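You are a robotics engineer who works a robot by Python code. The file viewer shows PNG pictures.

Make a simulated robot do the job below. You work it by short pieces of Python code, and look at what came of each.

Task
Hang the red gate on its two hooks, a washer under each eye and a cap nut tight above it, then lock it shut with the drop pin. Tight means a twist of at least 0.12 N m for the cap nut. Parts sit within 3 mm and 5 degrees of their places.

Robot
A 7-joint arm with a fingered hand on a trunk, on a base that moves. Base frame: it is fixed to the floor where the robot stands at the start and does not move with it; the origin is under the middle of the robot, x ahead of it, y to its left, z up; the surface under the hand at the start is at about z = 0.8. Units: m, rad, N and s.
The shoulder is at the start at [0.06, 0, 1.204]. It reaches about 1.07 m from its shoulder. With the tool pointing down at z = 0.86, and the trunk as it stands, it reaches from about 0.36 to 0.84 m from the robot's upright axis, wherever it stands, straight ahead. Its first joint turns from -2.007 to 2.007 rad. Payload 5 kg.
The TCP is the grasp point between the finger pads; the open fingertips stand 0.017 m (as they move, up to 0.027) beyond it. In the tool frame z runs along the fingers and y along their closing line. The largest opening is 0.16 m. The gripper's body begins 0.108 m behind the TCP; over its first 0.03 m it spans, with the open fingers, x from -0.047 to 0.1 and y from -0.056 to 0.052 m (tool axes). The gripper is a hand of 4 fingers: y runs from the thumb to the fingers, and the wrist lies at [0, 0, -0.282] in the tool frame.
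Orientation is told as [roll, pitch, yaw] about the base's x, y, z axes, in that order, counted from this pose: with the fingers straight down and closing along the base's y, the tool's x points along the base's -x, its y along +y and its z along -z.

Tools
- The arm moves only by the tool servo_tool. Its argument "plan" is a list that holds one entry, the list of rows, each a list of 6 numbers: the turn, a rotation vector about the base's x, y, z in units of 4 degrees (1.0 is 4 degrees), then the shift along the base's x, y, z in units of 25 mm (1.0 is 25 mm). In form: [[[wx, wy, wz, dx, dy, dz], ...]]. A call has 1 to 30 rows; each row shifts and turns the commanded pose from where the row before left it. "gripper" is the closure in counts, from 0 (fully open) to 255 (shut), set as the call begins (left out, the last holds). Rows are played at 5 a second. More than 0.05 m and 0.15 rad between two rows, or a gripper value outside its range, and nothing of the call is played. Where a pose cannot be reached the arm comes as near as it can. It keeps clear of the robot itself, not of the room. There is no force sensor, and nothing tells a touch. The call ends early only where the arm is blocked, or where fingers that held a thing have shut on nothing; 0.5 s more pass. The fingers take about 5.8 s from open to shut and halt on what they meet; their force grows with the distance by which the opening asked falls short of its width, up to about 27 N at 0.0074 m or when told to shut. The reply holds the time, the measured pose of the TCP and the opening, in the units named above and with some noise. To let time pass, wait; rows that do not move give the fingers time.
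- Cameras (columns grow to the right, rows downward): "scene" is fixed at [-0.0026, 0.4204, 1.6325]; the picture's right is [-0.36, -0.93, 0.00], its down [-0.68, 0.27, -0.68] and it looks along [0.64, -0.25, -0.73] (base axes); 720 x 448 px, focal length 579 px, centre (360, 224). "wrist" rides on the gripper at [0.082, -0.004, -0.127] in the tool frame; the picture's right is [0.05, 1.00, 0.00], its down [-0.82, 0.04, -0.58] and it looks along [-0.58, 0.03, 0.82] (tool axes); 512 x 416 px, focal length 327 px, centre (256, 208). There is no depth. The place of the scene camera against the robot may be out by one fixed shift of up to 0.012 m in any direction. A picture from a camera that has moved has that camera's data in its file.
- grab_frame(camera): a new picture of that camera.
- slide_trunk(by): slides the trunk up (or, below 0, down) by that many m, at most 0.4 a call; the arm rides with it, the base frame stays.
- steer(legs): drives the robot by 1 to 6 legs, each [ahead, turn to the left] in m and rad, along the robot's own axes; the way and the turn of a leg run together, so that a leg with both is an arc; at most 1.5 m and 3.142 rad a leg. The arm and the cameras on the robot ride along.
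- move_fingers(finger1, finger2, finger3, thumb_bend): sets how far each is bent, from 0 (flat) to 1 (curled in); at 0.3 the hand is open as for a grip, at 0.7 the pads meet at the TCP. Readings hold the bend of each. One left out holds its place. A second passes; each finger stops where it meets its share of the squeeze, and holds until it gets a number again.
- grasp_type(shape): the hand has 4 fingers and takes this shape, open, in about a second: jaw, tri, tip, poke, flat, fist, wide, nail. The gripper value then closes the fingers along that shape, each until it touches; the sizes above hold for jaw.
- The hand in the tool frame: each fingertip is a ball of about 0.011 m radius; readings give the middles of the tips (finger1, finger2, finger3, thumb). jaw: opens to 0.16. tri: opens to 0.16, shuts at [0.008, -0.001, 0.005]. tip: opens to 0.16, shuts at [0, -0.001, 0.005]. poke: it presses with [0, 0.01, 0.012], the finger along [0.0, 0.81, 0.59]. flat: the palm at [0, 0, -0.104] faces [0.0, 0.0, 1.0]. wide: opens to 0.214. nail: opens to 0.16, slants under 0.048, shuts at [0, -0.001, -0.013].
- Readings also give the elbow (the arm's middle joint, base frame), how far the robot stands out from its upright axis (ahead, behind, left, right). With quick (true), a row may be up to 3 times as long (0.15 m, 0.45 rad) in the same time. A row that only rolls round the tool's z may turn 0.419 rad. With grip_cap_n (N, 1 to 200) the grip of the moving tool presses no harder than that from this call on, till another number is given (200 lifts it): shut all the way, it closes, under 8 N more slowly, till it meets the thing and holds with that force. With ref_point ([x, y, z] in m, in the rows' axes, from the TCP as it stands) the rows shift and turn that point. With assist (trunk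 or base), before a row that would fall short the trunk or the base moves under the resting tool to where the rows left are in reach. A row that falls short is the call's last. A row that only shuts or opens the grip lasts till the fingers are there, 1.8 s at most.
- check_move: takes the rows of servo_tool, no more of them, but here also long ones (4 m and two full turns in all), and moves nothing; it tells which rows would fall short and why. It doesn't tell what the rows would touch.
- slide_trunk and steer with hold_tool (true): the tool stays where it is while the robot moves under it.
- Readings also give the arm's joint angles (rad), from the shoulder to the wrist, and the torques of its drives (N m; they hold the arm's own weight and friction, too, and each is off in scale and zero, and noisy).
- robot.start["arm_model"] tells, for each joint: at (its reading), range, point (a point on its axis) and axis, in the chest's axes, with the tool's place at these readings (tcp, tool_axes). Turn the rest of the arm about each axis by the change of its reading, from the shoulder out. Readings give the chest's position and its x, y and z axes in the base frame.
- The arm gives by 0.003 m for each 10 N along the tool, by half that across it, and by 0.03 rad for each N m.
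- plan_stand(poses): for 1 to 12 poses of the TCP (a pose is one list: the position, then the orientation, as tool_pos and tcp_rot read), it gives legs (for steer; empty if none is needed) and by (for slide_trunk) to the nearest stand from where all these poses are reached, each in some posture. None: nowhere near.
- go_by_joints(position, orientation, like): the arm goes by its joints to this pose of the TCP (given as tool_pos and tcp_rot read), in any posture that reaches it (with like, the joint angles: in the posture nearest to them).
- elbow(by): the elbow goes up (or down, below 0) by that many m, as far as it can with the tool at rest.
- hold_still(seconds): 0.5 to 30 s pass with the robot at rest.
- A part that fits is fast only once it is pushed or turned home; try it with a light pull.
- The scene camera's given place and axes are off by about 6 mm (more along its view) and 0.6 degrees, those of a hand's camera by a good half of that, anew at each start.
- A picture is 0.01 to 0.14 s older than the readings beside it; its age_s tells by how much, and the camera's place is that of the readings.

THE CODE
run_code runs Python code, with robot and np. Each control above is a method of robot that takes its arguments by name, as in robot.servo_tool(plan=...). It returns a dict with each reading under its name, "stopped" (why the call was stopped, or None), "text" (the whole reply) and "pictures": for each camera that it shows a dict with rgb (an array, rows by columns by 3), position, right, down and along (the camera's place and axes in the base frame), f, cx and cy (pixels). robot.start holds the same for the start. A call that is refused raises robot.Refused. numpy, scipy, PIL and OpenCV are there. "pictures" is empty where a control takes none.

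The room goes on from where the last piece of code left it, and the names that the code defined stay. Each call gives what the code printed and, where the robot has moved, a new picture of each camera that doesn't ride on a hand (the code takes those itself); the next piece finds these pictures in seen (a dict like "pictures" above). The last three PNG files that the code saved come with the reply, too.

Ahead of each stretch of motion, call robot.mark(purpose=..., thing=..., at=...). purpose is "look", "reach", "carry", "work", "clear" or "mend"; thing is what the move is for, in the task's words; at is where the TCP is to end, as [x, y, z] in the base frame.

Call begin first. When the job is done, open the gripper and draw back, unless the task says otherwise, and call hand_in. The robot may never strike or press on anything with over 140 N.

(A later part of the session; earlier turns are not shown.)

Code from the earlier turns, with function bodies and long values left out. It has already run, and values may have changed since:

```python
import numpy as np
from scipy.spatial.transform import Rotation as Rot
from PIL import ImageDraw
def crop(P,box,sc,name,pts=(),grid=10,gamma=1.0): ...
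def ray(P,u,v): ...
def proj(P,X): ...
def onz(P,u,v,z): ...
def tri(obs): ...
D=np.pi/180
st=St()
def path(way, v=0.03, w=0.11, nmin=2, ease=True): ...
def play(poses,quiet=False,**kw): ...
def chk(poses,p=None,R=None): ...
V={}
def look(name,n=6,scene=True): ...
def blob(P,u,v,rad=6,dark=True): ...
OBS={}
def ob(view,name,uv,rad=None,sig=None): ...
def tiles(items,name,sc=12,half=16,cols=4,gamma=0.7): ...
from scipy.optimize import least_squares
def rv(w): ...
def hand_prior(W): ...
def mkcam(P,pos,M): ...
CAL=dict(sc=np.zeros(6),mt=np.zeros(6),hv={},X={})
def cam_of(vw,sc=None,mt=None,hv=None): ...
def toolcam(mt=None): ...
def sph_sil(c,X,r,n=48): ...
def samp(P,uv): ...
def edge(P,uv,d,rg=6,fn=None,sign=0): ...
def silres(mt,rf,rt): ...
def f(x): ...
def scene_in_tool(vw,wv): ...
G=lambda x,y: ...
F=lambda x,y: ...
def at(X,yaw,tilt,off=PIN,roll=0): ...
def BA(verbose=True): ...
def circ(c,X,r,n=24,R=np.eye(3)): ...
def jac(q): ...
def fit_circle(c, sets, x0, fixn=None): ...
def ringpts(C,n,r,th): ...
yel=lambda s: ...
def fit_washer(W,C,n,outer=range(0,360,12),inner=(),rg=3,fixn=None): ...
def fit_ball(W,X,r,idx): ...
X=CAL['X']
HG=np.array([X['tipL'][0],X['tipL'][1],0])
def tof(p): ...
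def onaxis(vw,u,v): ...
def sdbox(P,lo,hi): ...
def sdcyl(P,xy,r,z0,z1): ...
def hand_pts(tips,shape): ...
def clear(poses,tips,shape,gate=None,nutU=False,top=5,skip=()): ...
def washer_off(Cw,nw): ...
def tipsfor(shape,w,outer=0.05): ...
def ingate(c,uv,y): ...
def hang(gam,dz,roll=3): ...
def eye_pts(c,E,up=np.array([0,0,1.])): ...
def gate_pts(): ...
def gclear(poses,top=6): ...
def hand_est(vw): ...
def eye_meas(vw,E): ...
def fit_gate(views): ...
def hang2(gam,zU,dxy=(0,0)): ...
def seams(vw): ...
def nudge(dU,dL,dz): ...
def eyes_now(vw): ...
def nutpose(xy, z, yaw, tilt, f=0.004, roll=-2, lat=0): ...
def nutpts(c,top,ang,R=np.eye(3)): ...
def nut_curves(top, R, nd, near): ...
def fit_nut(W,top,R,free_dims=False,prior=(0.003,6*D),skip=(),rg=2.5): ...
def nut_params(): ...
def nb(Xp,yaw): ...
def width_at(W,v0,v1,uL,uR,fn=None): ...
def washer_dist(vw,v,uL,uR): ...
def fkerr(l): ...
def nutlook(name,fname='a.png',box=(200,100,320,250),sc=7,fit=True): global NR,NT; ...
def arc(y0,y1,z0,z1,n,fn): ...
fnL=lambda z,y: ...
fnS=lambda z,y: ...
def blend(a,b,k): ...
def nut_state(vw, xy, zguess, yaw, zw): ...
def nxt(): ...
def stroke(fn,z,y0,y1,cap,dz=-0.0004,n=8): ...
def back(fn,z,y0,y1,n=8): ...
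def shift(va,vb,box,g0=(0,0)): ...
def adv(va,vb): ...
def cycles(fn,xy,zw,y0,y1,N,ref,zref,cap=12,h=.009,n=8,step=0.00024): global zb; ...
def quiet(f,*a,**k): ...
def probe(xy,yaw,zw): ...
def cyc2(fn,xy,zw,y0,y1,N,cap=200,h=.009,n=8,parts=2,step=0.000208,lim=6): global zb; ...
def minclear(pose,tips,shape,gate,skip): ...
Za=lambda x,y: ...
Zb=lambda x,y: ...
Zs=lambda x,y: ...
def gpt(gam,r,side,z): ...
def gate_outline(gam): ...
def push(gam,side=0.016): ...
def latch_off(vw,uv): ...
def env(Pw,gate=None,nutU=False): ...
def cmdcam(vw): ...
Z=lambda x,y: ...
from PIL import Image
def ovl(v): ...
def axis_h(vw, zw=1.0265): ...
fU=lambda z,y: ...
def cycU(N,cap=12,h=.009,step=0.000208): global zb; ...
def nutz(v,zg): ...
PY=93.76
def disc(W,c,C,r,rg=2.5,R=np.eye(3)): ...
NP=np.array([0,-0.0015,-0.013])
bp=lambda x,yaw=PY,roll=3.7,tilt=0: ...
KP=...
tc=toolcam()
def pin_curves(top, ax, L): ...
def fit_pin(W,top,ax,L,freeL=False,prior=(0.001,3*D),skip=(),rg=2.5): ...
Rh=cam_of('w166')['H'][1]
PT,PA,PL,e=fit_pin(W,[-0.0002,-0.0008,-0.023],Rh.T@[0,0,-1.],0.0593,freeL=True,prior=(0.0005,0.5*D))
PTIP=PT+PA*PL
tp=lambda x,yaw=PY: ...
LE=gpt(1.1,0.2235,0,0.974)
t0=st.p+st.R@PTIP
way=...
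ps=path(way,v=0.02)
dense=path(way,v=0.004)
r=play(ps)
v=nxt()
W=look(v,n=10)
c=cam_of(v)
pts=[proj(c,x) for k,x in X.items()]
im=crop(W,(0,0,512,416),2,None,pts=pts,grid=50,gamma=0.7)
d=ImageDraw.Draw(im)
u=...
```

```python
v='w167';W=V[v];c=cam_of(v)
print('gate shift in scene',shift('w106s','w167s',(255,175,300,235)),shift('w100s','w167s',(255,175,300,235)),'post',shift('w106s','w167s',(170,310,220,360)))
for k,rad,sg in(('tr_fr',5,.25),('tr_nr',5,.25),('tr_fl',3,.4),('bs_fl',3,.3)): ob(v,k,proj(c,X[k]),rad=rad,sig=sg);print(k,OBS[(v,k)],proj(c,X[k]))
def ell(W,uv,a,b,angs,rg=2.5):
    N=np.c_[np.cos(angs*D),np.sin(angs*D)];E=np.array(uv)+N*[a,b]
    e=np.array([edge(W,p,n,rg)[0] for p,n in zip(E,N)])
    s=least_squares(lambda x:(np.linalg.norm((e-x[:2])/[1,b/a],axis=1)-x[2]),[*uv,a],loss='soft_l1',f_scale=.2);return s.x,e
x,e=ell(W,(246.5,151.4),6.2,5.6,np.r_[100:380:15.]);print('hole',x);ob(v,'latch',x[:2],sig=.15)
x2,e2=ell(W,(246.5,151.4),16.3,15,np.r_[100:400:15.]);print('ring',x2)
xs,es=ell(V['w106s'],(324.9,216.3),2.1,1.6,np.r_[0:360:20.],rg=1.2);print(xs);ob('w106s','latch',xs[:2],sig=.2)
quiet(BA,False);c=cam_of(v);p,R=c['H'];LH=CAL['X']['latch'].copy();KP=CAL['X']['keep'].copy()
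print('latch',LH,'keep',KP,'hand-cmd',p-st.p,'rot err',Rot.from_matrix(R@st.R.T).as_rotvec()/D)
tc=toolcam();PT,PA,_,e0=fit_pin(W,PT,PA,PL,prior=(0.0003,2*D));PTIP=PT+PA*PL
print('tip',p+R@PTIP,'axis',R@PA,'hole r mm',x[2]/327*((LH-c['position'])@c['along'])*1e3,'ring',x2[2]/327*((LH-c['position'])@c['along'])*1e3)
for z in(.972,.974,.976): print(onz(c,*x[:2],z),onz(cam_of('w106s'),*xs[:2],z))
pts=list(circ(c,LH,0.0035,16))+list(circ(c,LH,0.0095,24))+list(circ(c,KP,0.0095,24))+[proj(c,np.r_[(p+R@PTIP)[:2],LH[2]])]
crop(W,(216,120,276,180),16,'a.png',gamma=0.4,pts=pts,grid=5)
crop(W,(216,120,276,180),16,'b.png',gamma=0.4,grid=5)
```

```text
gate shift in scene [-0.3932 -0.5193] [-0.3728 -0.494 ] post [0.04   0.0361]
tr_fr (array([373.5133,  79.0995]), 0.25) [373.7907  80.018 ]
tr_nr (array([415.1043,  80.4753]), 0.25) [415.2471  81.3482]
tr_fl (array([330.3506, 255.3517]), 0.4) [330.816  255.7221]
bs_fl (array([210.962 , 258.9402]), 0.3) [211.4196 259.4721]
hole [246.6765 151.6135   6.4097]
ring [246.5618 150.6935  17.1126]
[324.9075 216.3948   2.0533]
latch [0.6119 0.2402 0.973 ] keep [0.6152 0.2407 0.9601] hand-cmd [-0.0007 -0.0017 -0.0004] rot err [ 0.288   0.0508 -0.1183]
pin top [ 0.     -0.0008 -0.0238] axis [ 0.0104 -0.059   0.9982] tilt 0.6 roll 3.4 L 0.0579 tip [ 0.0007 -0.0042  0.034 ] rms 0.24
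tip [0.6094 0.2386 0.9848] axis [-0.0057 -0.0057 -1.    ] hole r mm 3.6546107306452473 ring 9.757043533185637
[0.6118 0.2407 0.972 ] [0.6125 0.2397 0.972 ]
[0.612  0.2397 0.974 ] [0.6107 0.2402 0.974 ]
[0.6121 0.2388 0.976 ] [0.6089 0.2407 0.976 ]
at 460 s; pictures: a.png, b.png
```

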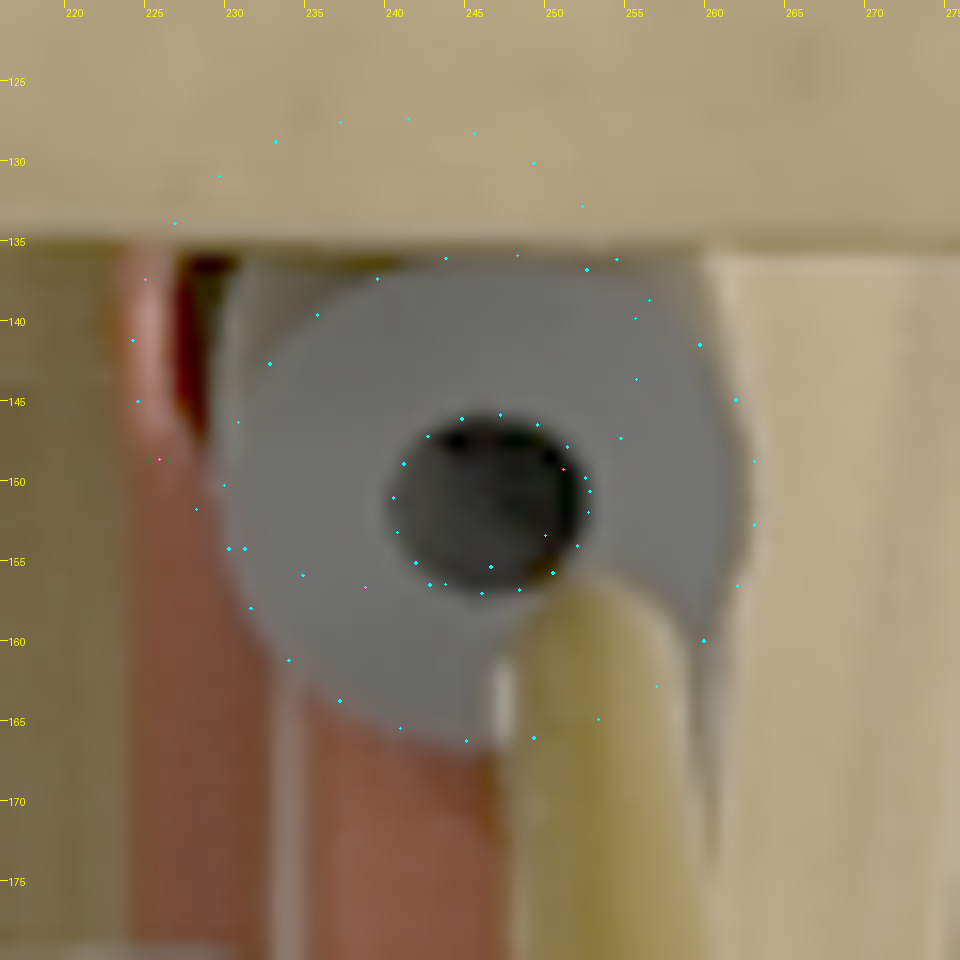

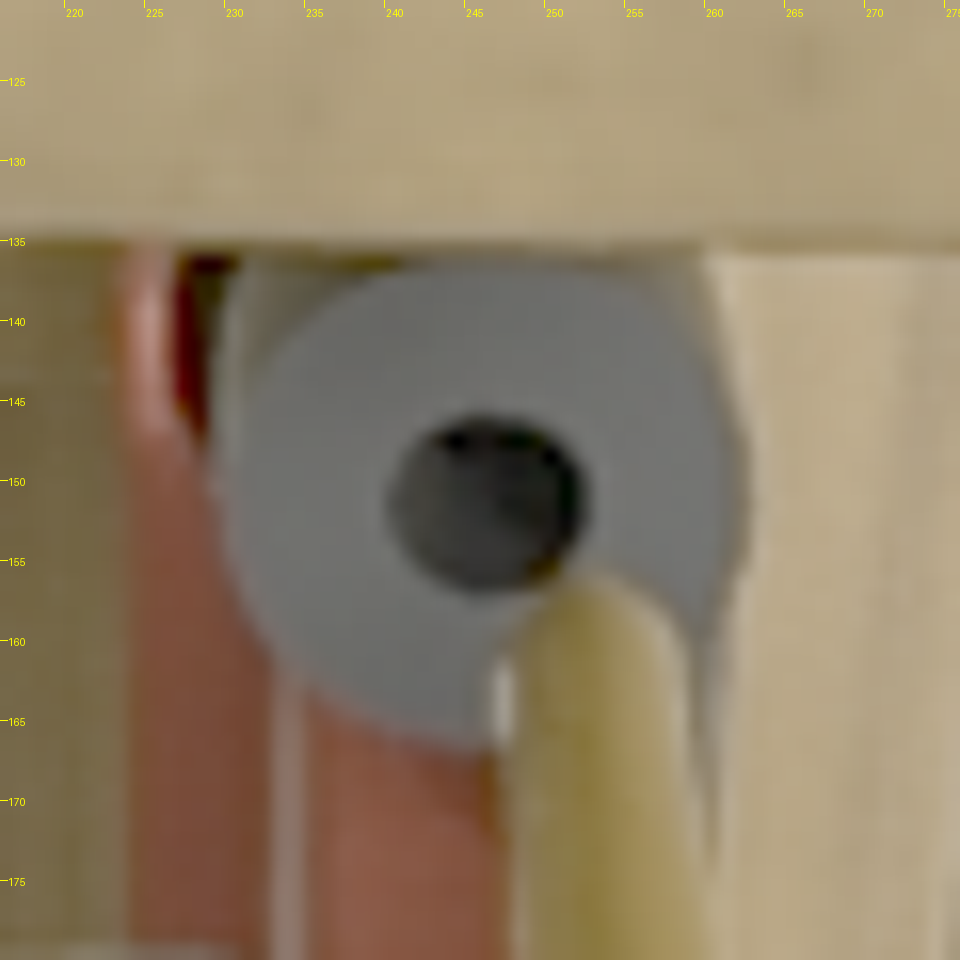

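```python
del OBS[('w106s','latch')];del OBS[('w167','latch')]
st.p=p.copy();LH=np.array([0.6119,0.2402,0.9732])
tipnow=p+R@PTIP
d=LH+[0,0,0.002]-tipnow
r=play(path([(st.p+[d[0]*.8,d[1]*.8,d[2]*.5],st.R),(st.p+d,st.R)],v=0.004));print(fkerr(st.log[-1]),r['joint torques'])
def pinlook(box=(216,120,286,190),fit=True,skip=()):
    global PT,PA,PTIP
    v=nxt();W=look(v,n=10,scene=True);c=cam_of(v)
    for k,rad,sg in(('tr_fr',5,.25),('tr_nr',5,.25),('tr_fl',3,.4),('bs_fl',3,.3)):
        u=proj(c,CAL['X'][k]);b=blob(W,*u,rad)
        if np.linalg.norm(b-u)<2: ob(v,k,b,sig=sg)
        print(k,np.round(b-u,1),end=' ')
    quiet(BA,False);c=cam_of(v);p,R=c['H'];print('\nhand-cmd',p-st.p)
    if fit:
        PT,PA,_,e0=fit_pin(W,PT,PA,PL,prior=(0.0003,2*D),skip=skip);PTIP=PT+PA*PL
    print('tip',p+R@PTIP,'top',p+R@PT,'axis',R@PA)
    pts=list(circ(c,LH,0.00365,16))+list(circ(c,LH,0.0095,24))
    crop(W,box,14,'a.png',gamma=0.4,pts=pts,grid=5)
    return v,W,c
v,W,c=pinlook()
u=proj(c,LH);x,e=ell(W,u,6.5,5.8,np.r_[150:380:15.]);print(x,onz(c,*x[:2],LH[2]))
```

```text
t 461.2 stopped None pos [0.6121, 0.2431, 1.0094] err mm [ 2.2  2.6 -0. ] ytr [93.74  0.17  3.67] w 0.011
[2.1 0.6 0.5] [-1.3, -27.44, -4.68, -10.56, 0.16, -0.1, 0.12]
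w168 cam in tool [ 0.083  -0.0035 -0.1268] drot deg [-0.1007  0.0951 -0.0693]
tr_fr [-0.4 -0.3] tr_nr [-0.1 -0.3] tr_fl [-0.3 -0.3] bs_fl [-0.  -0.3] 
hand-cmd [ 0.0018  0.0019 -0.0002]
pin top [ 0.0002 -0.0008 -0.0241] axis [ 0.0071 -0.0534  0.9985] tilt 0.4 roll 3.1 L 0.0579 tip [ 0.0006 -0.0039  0.0338] rms 0.24
tip [0.6134 0.242  0.9753] top [0.614  0.2423 1.0332] axis [-0.0112 -0.0052 -0.9999]
[255.3098 155.3909   6.5697] [0.6121 0.2407 0.9732]
at 461 s; pictures: scene, a.png
```

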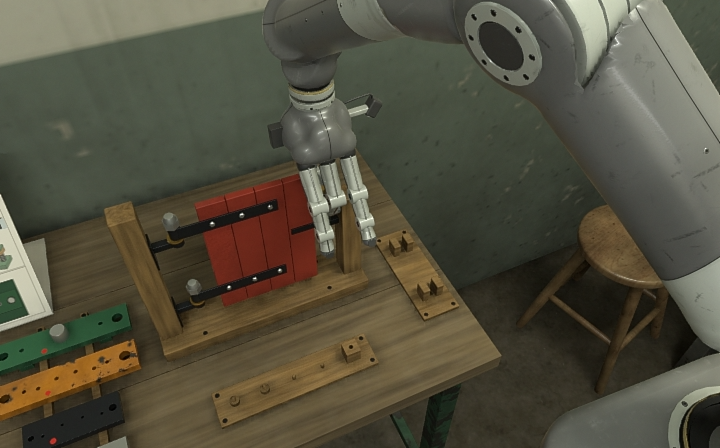

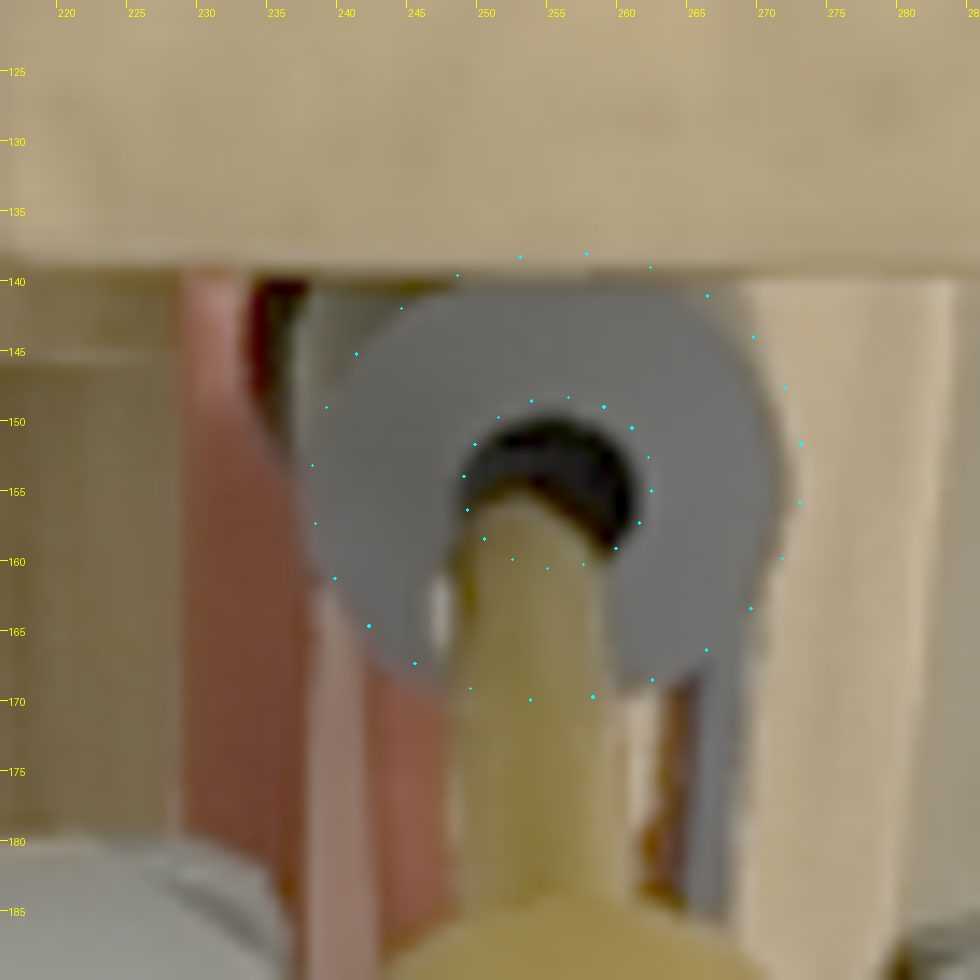

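```python
LH=np.array([0.6121,0.2405,0.9732])
p0=st.p.copy()
r=play([(p0+[-0.0008,-0.0011,-0.0008],st.R),(p0+[-0.0008,-0.0011,-0.003],st.R),(p0+[-0.0007,-0.0011,-0.0055],st.R),(p0+[-0.0005,-0.0011,-0.008],st.R)]);print(fkerr(st.log[-1]),r['joint torques'],r['fingertips'])
v,W,c=pinlook(box=(206,120,306,250),skip=('tip',))
crop(W,(206,120,306,250),8,'a.png',gamma=0.45)
```

```text
t 462.3 stopped None pos [0.6112, 0.242, 1.0025] err mm [1.8 2.6 1.1] ytr [93.74  0.17  3.67] w 0.011
[2.2 0.9 2.1] [-1.22, -27.38, -4.71, -10.66, 0.24, -0.08, 0.15] [[0.0303, 0.1082, -0.0008], [-0.0004, 0.0143, -0.0117], [-0.0297, 0.0953, 0.0036], [-0.0002, -0.0195, -0.014]]
w169 cam in tool [ 0.0839 -0.0043 -0.1281] drot deg [-0.1083  0.079  -0.1682]
tr_fr [ 0.2 -0.5] tr_nr [ 0.5 -0.6] tr_fl [ 0.  -0.2] bs_fl [ 0.1 -0.1] 
hand-cmd [0.0019 0.0018 0.0011]
pin top [ 0.0003 -0.0009 -0.0242] axis [ 0.0113 -0.0511  0.9986] tilt 0.6 roll 2.9 L 0.0579 tip [ 0.001  -0.0038  0.0336] rms 0.28
tip [0.6129 0.2405 0.9687] top [0.6137 0.241  1.0266] axis [-0.0131 -0.0095 -0.9999]
at 462 s; pictures: scene, a.png
```

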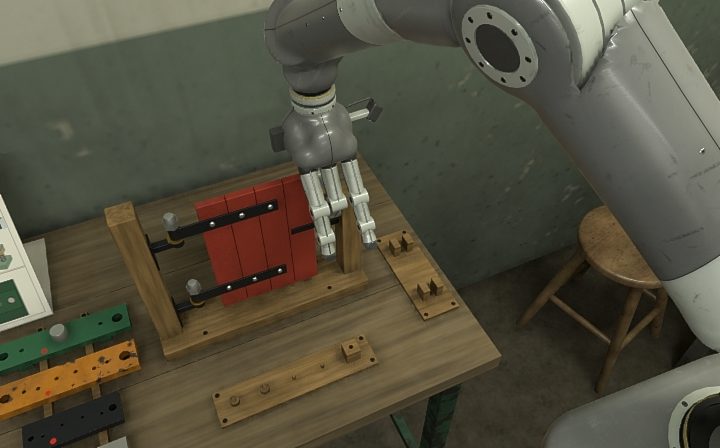

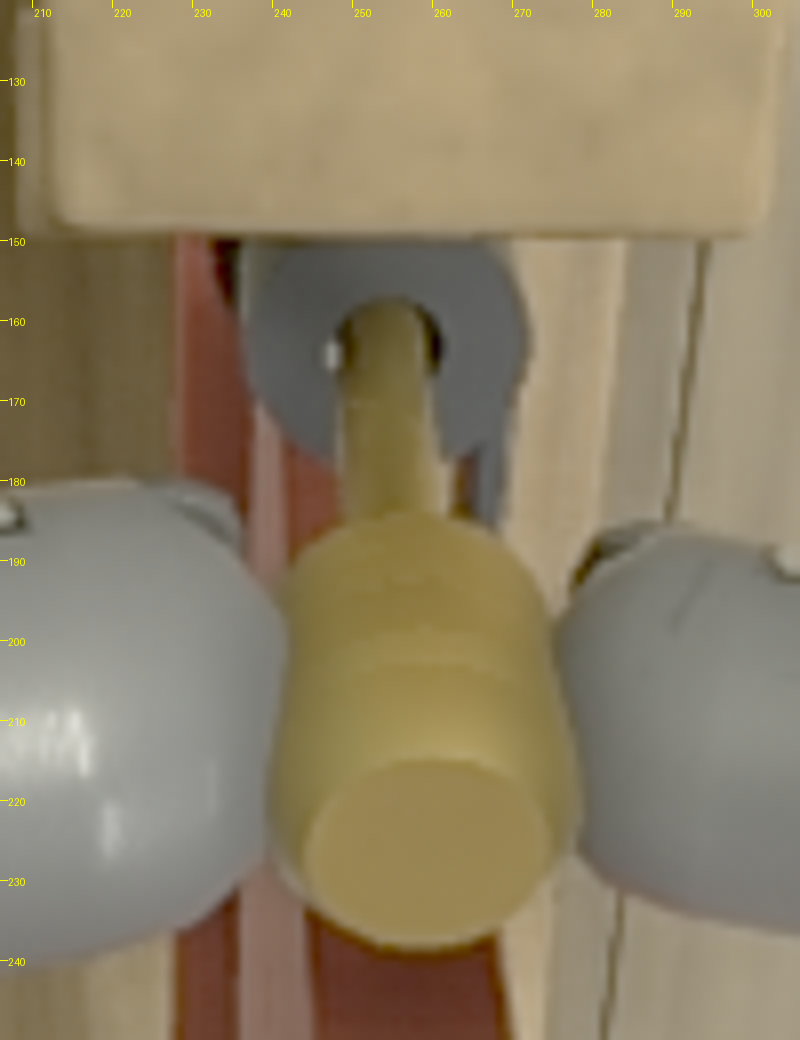

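```python
st.p=c['H'][0].copy();p0=st.p.copy()
r=play([(p0+[0.0008,0,-0.0022],st.R),(p0+[0.0018,0,-0.0038],st.R),(p0+[0.0026,0,-0.005],st.R)]);print(fkerr(st.log[-1]),r['joint torques'],r['fingertips'])
v,W,c=pinlook(box=(206,120,306,250),skip=('tip',))
pts=list(circ(c,np.r_[KP[:2],LH[2]],0.00365,16))+list(circ(c,np.r_[KP[:2],LH[2]],0.0095,24))
crop(W,(206,120,306,250),8,'a.png',gamma=0.45,pts=pts)
print('gate shift in scene',shift('w106s',v+'s',(255,175,300,235)),shift('w106s','w169s',(255,175,300,235)))
print([k for k in V if k.startswith('w9') or k=='chk'])
```

```text
t 463.4 stopped None pos [0.6128, 0.2415, 0.9954] err mm [-1.   0.3 -2.1] ytr [93.74  0.17  3.67] w 0.011
[-0.4 -0.4 -0.2] [-1.65, -27.23, -4.84, -10.61, 0.17, -0.05, 0.15] [[0.0303, 0.1082, -0.0008], [-0.0004, 0.0143, -0.0117], [-0.0297, 0.0953, 0.0036], [-0.0002, -0.0195, -0.014]]
w170 cam in tool [ 0.0818 -0.0042 -0.1288] drot deg [-0.0994  0.1439  0.0532]
tr_fr [-0.4 -0.4] tr_nr [-0.1 -0.5] tr_fl [-0.5 -0.5] bs_fl [ 0.  -0.7] 
hand-cmd [-0.001   0.0002 -0.0011]
pin top [ 0.0003 -0.0008 -0.0242] axis [ 0.0057 -0.0488  0.9988] tilt 0.3 roll 2.8 L 0.0579 tip [ 0.0007 -0.0037  0.0336] rms 0.24
tip [0.6144 0.2409 0.9626] top [0.6153 0.2412 1.0206] axis [-0.0156 -0.004  -0.9999]
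gate shift in scene [-0.5921 -1.2387] [-0.3863 -0.6675]
['w9', 'w90', 'w91', 'w92', 'w93', 'w94', 'w95', 'w96', 'w97', 'w97s', 'w98', 'w99', 'chk']
at 463 s; pictures: scene, a.png
```

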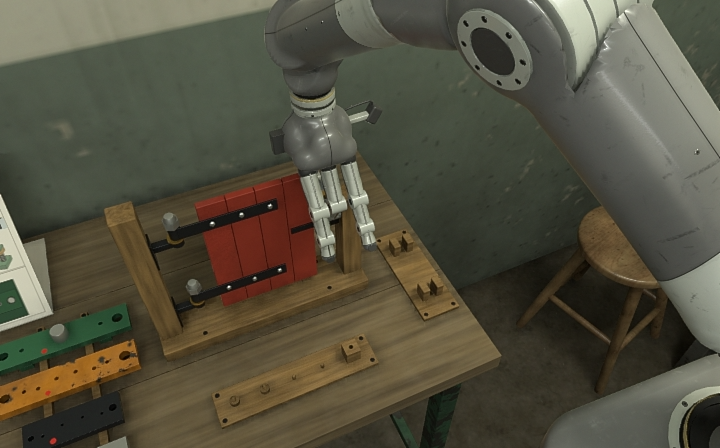

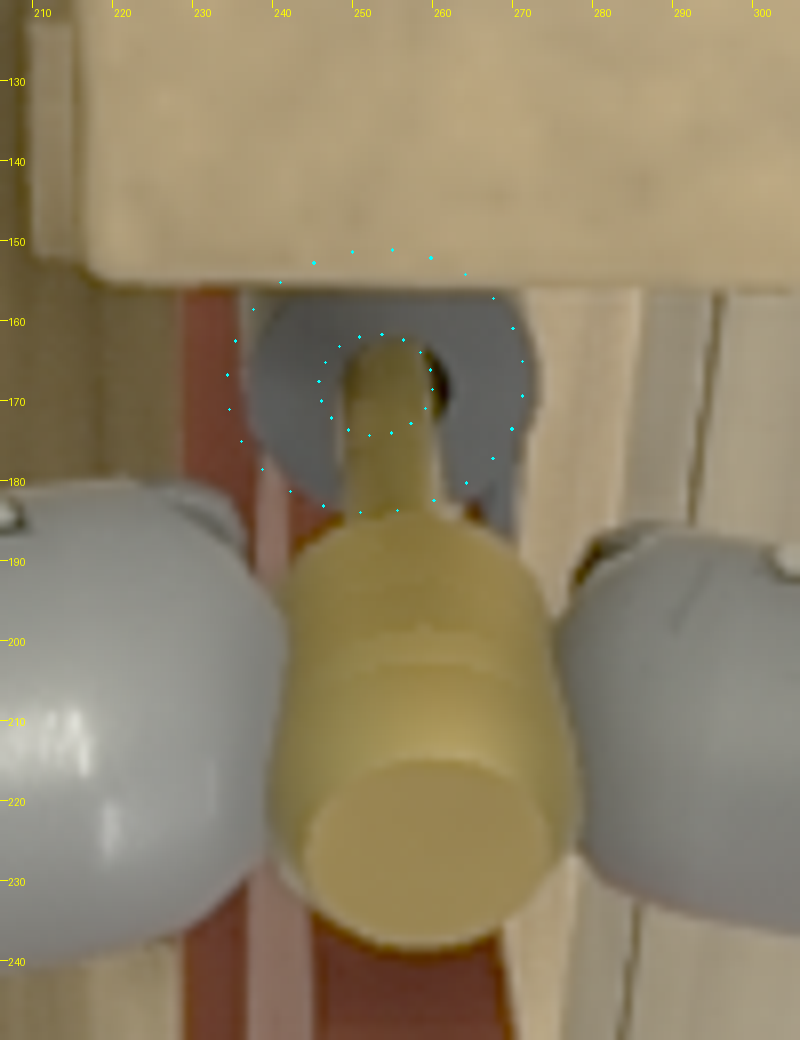

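```python
st.p=c['H'][0].copy();t0=st.p+st.R@PTIP;print(t0)
ps=[at(t0+[0.0009*a,-0.0001*a,-0.008*b],PY,0,off=PTIP,roll=3.7-0.8*b) for a,b in((.8,.15),(1,.4),(1,.7),(1,1))]
r=play(ps);print(fkerr(st.log[-1]),r['joint torques'],r['fingertips'])
v,W,c=pinlook(box=(206,120,306,250),skip=('tip',))
pts=list(circ(c,np.r_[KP[:2],LH[2]],0.00365,16))+list(circ(c,np.r_[KP[:2],LH[2]],0.0095,24))
crop(W,(206,120,306,250),8,'a.png',gamma=0.45,pts=pts)
print('gate shift in scene',shift('w106s',v+'s',(255,175,300,235)),'head shift',shift('w170',v,(244,190,274,240)))
```

```text
[0.6144 0.2409 0.9626]
t 464.6 stopped None pos [0.6147, 0.2408, 0.9877] err mm [ 1.4 -0.5 -0.7] ytr [93.79  0.11  2.46] w 0.0109
[ 0.6 -1.2  1. ] [-0.9, -26.87, -4.85, -10.07, 0.12, 0.0, 0.11] [[0.0303, 0.1082, -0.0008], [-0.0004, 0.0143, -0.0117], [-0.0297, 0.0953, 0.0036], [-0.0002, -0.0195, -0.014]]
w171 cam in tool [ 0.0824 -0.003  -0.1288] drot deg [-0.1905  0.0707 -0.0172]
tr_fr [-0.7 -1.1] tr_nr [-0.5 -1.2] tr_fl [-0.6 -0.9] bs_fl [-0.1 -1. ] 
hand-cmd [ 0.0005 -0.0004  0.0006]
pin top [ 0.0006 -0.001  -0.0244] axis [ 0.004  -0.0423  0.9991] tilt 0.2 roll 2.4 L 0.0579 tip [ 0.0008 -0.0035  0.0335] rms 0.30
tip [0.6158 0.2402 0.9553] top [0.6159 0.2403 1.0133] axis [-0.0028 -0.0018 -1.    ]
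gate shift in scene [-0.78   -1.5093] head shift [-0.3694 -0.0971]
at 465 s; pictures: scene, a.png
```

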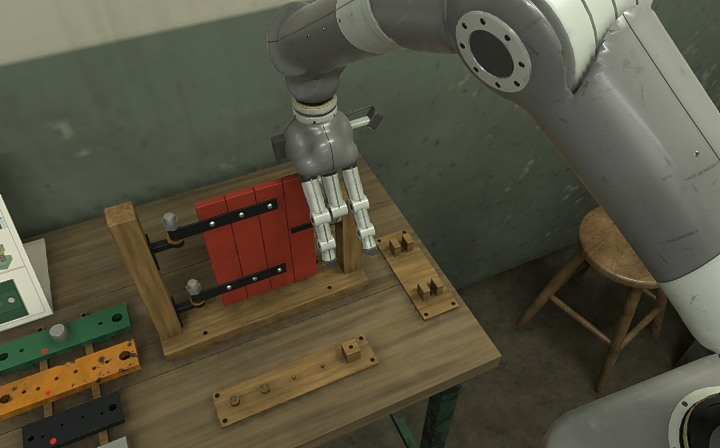

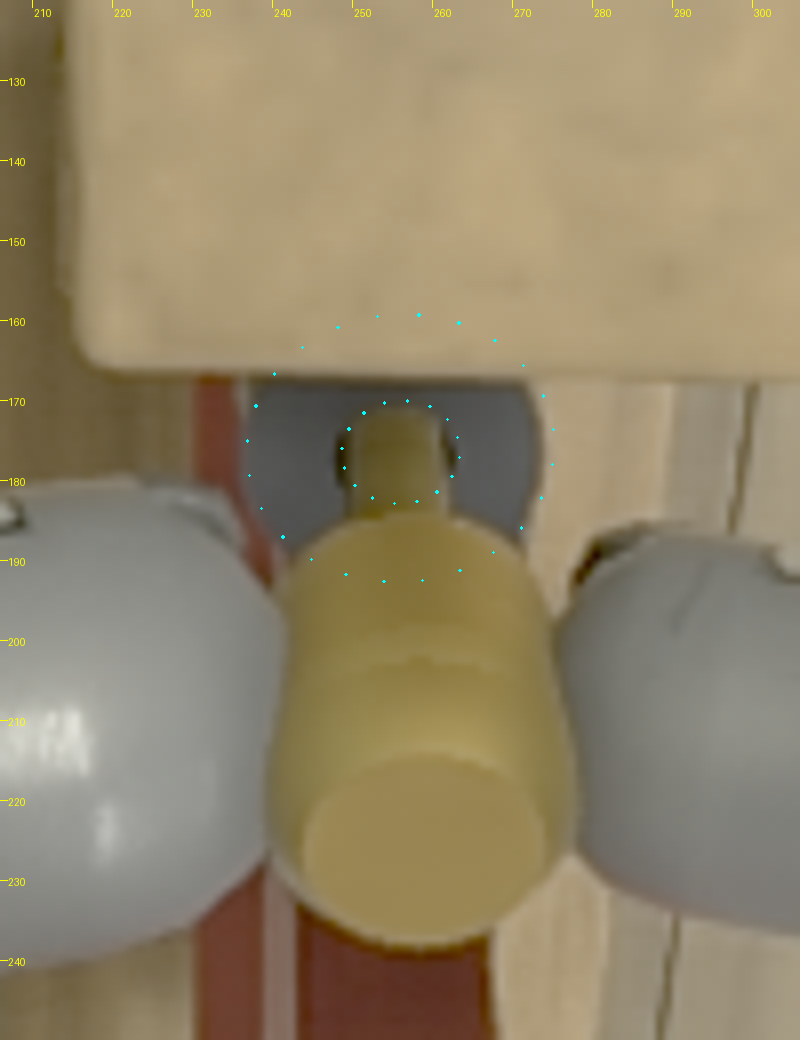

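```python
st.p=c['H'][0].copy();p0=st.p.copy()
r=play(path([(p0+[-0.0003,0.0002,-0.0145],st.R)],v=0.004));print(fkerr(st.log[-1]),r['joint torques'],r['fingertips'])
v,W,c=pinlook(box=(206,120,306,250),skip=('tip','sh1','sh-1','rim'))
crop(W,(196,140,316,260),7,'a.png',gamma=0.45)
hs=shift('w171',v,(244,195,274,240));print('head shift',hs)
if np.abs(hs).max()<2:
    robot.mark(purpose='clear',thing='drop pin',at=list(map(float,st.p)))
    r=play([(st.p,st.R)],gripper=208)
    v=nxt();W=look(v,n=10);print('head shift',shift('w171',v,(246,205,272,238),(0,-9)))
    crop(W,(196,140,316,260),7,'b.png',gamma=0.45)
    crop(V[v+'s'],(280,170,380,270),8,'c.png',gamma=0.6)
```

```text
t 466.0 stopped None pos [0.6143, 0.2421, 0.9731] err mm [ 0.8  1.1 -1.4] ytr [93.68  0.06  2.58] w 0.0109
[0.4 0.5 1.7] [-0.94, -27.49, -4.77, -10.22, 0.2, 0.06, 0.15] [[0.0303, 0.1082, -0.0008], [-0.0004, 0.0143, -0.0117], [-0.0297, 0.0953, 0.0036], [-0.0002, -0.0195, -0.014]]
w172 cam in tool [ 0.083  -0.0037 -0.1291] drot deg [ 0.0193 -0.0749 -0.1796]
tr_fr [-0.8 -0.5] tr_nr [-0.4 -1. ] tr_fl [-0.6 -0.6] bs_fl [-0.3 -0.5] 
hand-cmd [ 0.0002  0.0008 -0.0003]
pin top [ 0.0005 -0.001  -0.0245] axis [ 0.009  -0.0201  0.9998] tilt 0.5 roll 1.1 L 0.0579 tip [ 0.0011 -0.0022  0.0334] rms 0.21
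tip [0.6144 0.2409 0.9407] top [0.6159 0.2414 0.9986] axis [-0.0247 -0.0081 -0.9997]
head shift [0.4359 0.4266]
t 467.5 stopped None pos [0.6144, 0.2421, 0.9732] err mm [ 0.9  1.1 -1.3] ytr [93.68  0.06  2.58] w 0.0287
w173 cam in tool [ 0.083  -0.0037 -0.1291] drot deg [ 0.0318 -0.068  -0.2003]
head shift [ 1.4684 -9.6757]
at 468 s; pictures: scene, a.png, b.png, c.png
```

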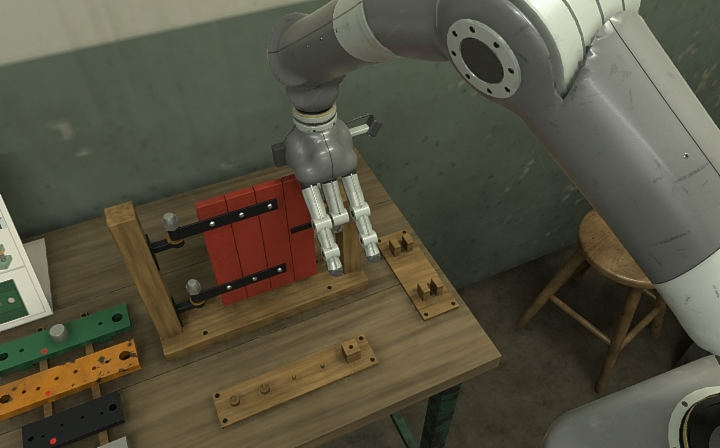

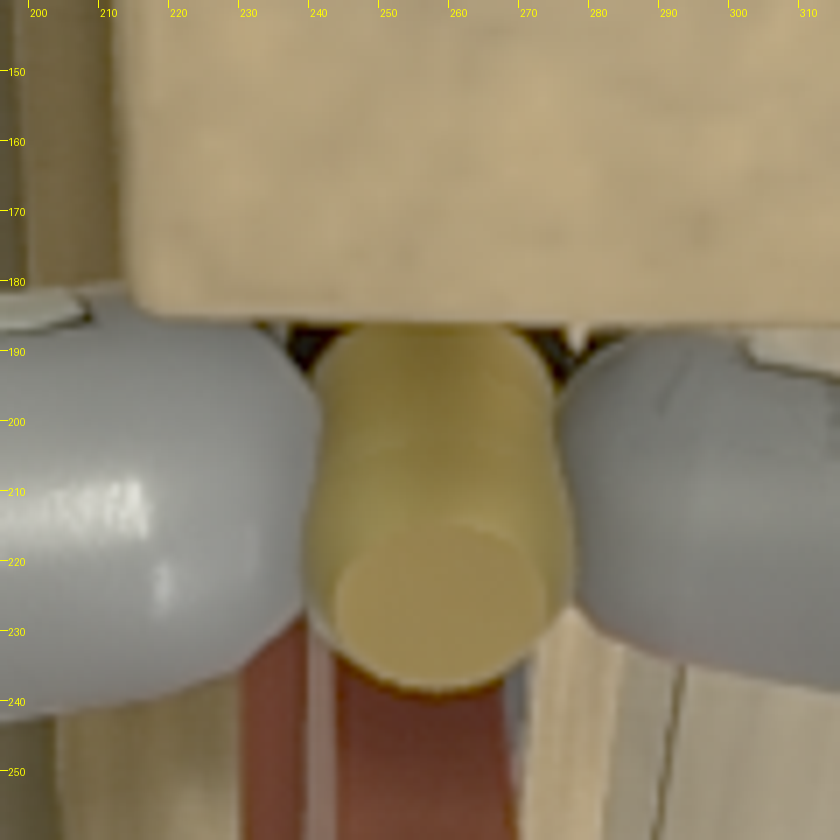

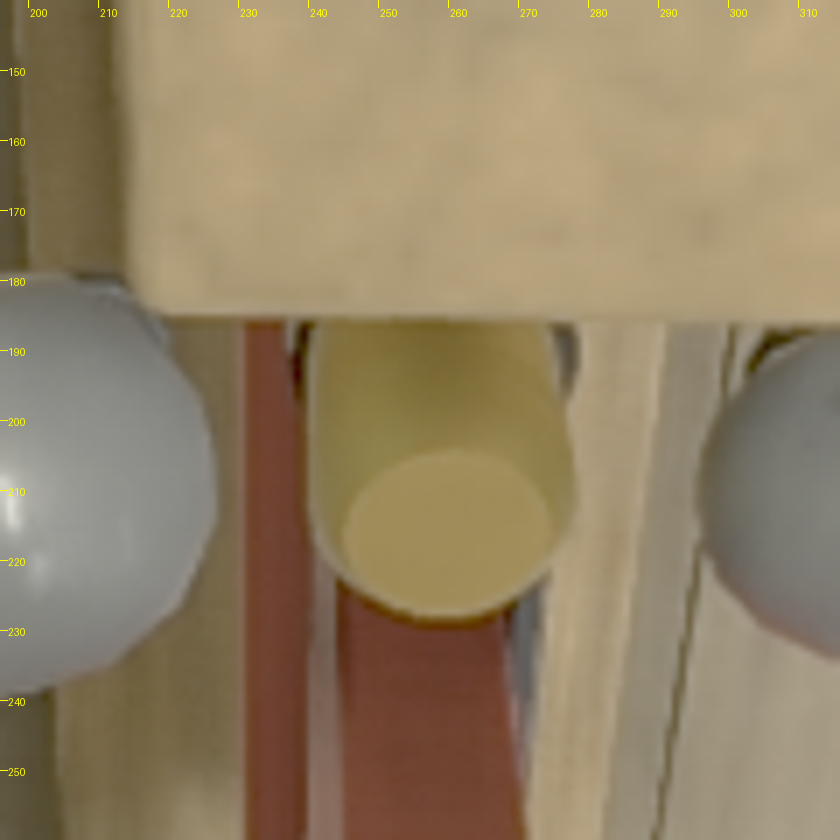

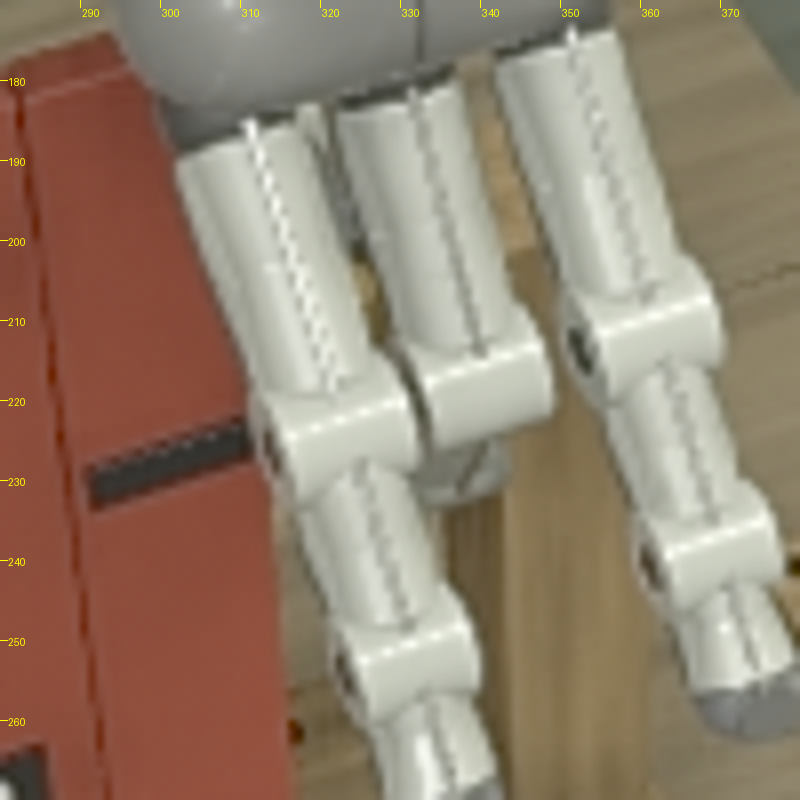

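```python
c0=st.p+st.R@NP
way=[bp(c0+[0,0,0.03],roll=2.9),bp(c0+[0,-0.002,0.06],roll=2.9),bp([0.595,0.20,1.11],roll=2),bp([0.53,0.10,1.14],roll=0)]
ps=path(way,v=0.024);print(len(ps),chk(ps));print(clear(path(way,v=0.004),np.array(st.last['fingertips']),'nail',gate=0,top=4))
robot.mark(purpose='clear',thing='drop pin',at=list(map(float,ps[-1][0])))
r=play(ps)
v=nxt();W=look(v,n=10);S=V[v+'s'];cs=cam_of(v+'s')
top=np.r_[KP[:2],0.9922]
u=proj(cs,KP);crop(S,(int(u[0])-30,int(u[1])-27,int(u[0])+25,int(u[1])+23),18,'a.png',gamma=0.55,grid=5,pts=[proj(cs,top),proj(cs,top-[0,0,0.058])])
crop(S,(95,150,405,370),4,'b.png',gamma=0.7,grid=50)
crop(W,(0,0,512,416),2,'c.png',gamma=0.7,grid=50,pts=[proj(cam_of(v),top)])
```

```text
13 every row is in reach
fingertips at the last pose, as now bent (base frame): [[0.409, 0.063, 1.138], [0.504, 0.099, 1.138], [0.403, 0.123, 1.14], [0.557, 0.102, 1.14]]
gate:8.8(body@0) postR:12.8(f4.2@0) keeper:19.8(f4.2@0) strap:120.2(box@0)
t 470.6 stopped None pos [0.529, 0.1003, 1.1261] err mm [ 0.5  0.4 -0.9] ytr [93.85  0.17 -0.06] w 0.0287
w174 cam in tool [ 0.0817 -0.0046 -0.1294] drot deg [-0.1013 -0.0306 -0.1149]
at 471 s; pictures: scene, a.png, b.png, c.png
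```

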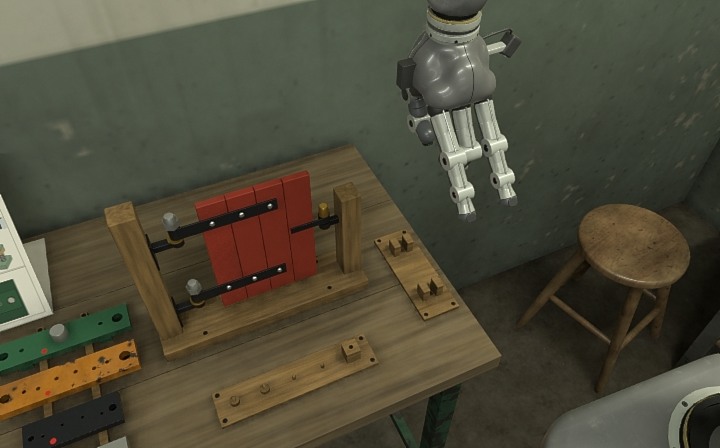

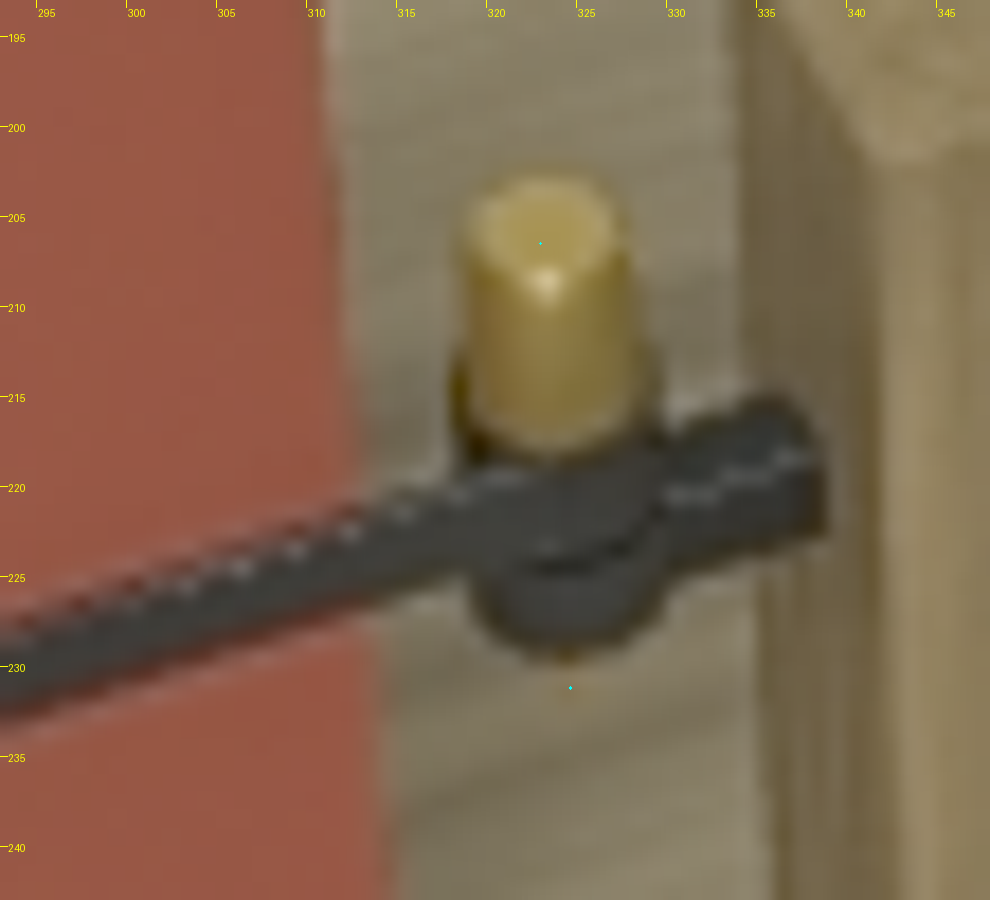

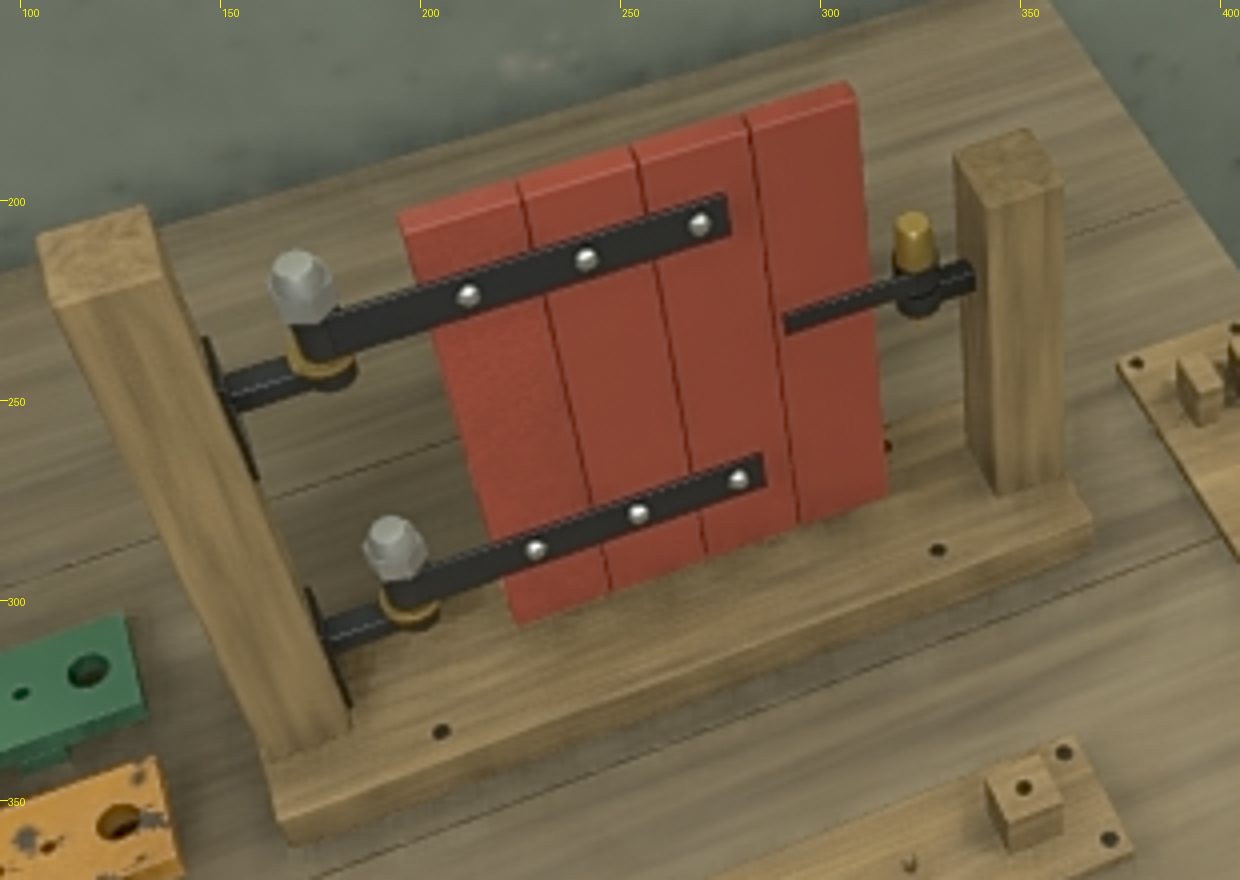

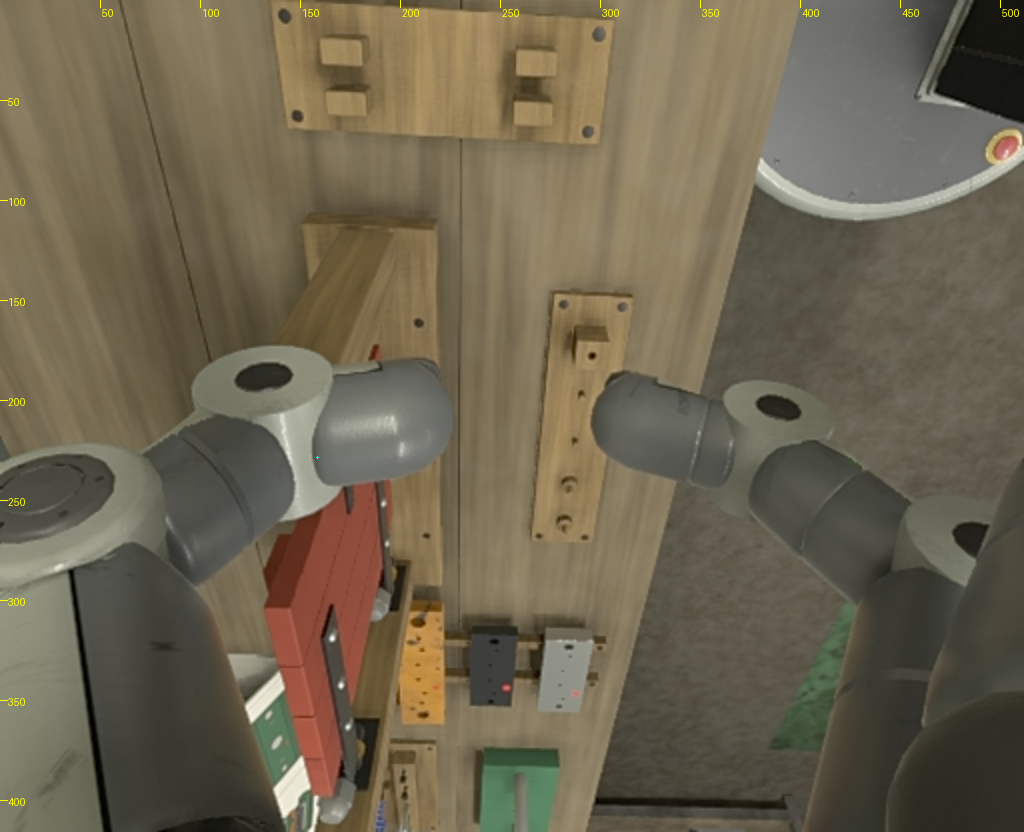

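```python
S=V['w174s'];cs=cam_of('w174s');c3=cam_of('w172')
x,e=ell(V['w173'],(259.8,216),14.7,12,np.r_[0:360:15.]);print(x)
xs,es=ell(S,(323.3,205.8),3.9,2.8,np.r_[0:360:20.],rg=1.2);print(xs)
print('pin top',tri([(c3,*x[:2]),(cs,*xs[:2])]))
x2,e=ell(V['w172'],(258.7,226.6),15,12.2,np.r_[0:360:15.]);print(x2)
for xx in (x2,x):
    o=c3['position'];d=ray(c3,*xx[:2]);d=d[1] if isinstance(d,tuple) else d;print(o+d*(KP[1]-o[1])/d[1])
print([k for k in V if k.endswith('s')][-22:])
uL=proj(cs,np.r_[HG[:2],0.905]);uU=proj(cs,np.r_[HG[:2],1.055])
tiles([('w97s',uL,20,[]),('w174s',uL,20,[proj(cs,np.r_[HG[:2],0.9191])]),('w163s',uU,20,[]),('w174s',uU,20,[proj(cs,np.r_[HG[:2],1.0691])])],'a.png',sc=10,half=20,cols=4,gamma=0.8)
A=np.clip(V['s0']['rgb'],0,255);B=np.clip(S['rgb'],0,255)
Image.fromarray(np.vstack([np.hstack([A,B]),np.hstack([np.clip(np.abs(A-B*A.mean()/B.mean())*4,0,255),B*0])]).astype(np.uint8)).save('b.png')
top=np.r_[KP[:2],0.9922]
u=proj(cs,KP);crop(S,(int(u[0])-16,int(u[1])-22,int(u[0])+16,int(u[1])+16),26,'c.png',gamma=0.55,grid=5,pts=list(circ(cs,top,.006,20))+list(circ(cs,top-[0,0,.019],.008,20))+list(circ(cs,top-[0,0,.019],.0095,20)))
```

```text
[260.0384 216.3944  14.7835]
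[323.2961 205.9038   3.9512]
pin top (array([0.6154, 0.2401, 0.9933]), [array([-0.1,  0.1]), array([0., 0.])])
[258.8393 226.5711  15.0226]
[0.6161 0.2407 0.9992]
[0.6152 0.2407 0.9925]
['w31s', 'w32s', 'w33s', 'w34s', 'w35s', 'g1s', 'g2s', 'w97s', 'w100s', 'w104s', 'w106s', 'w163s', 'w164s', 'w166s', 'w167s', 'w168s', 'w169s', 'w170s', 'w171s', 'w172s', 'w173s', 'w174s']
at 471 s; pictures: a.png, b.png, c.png
```

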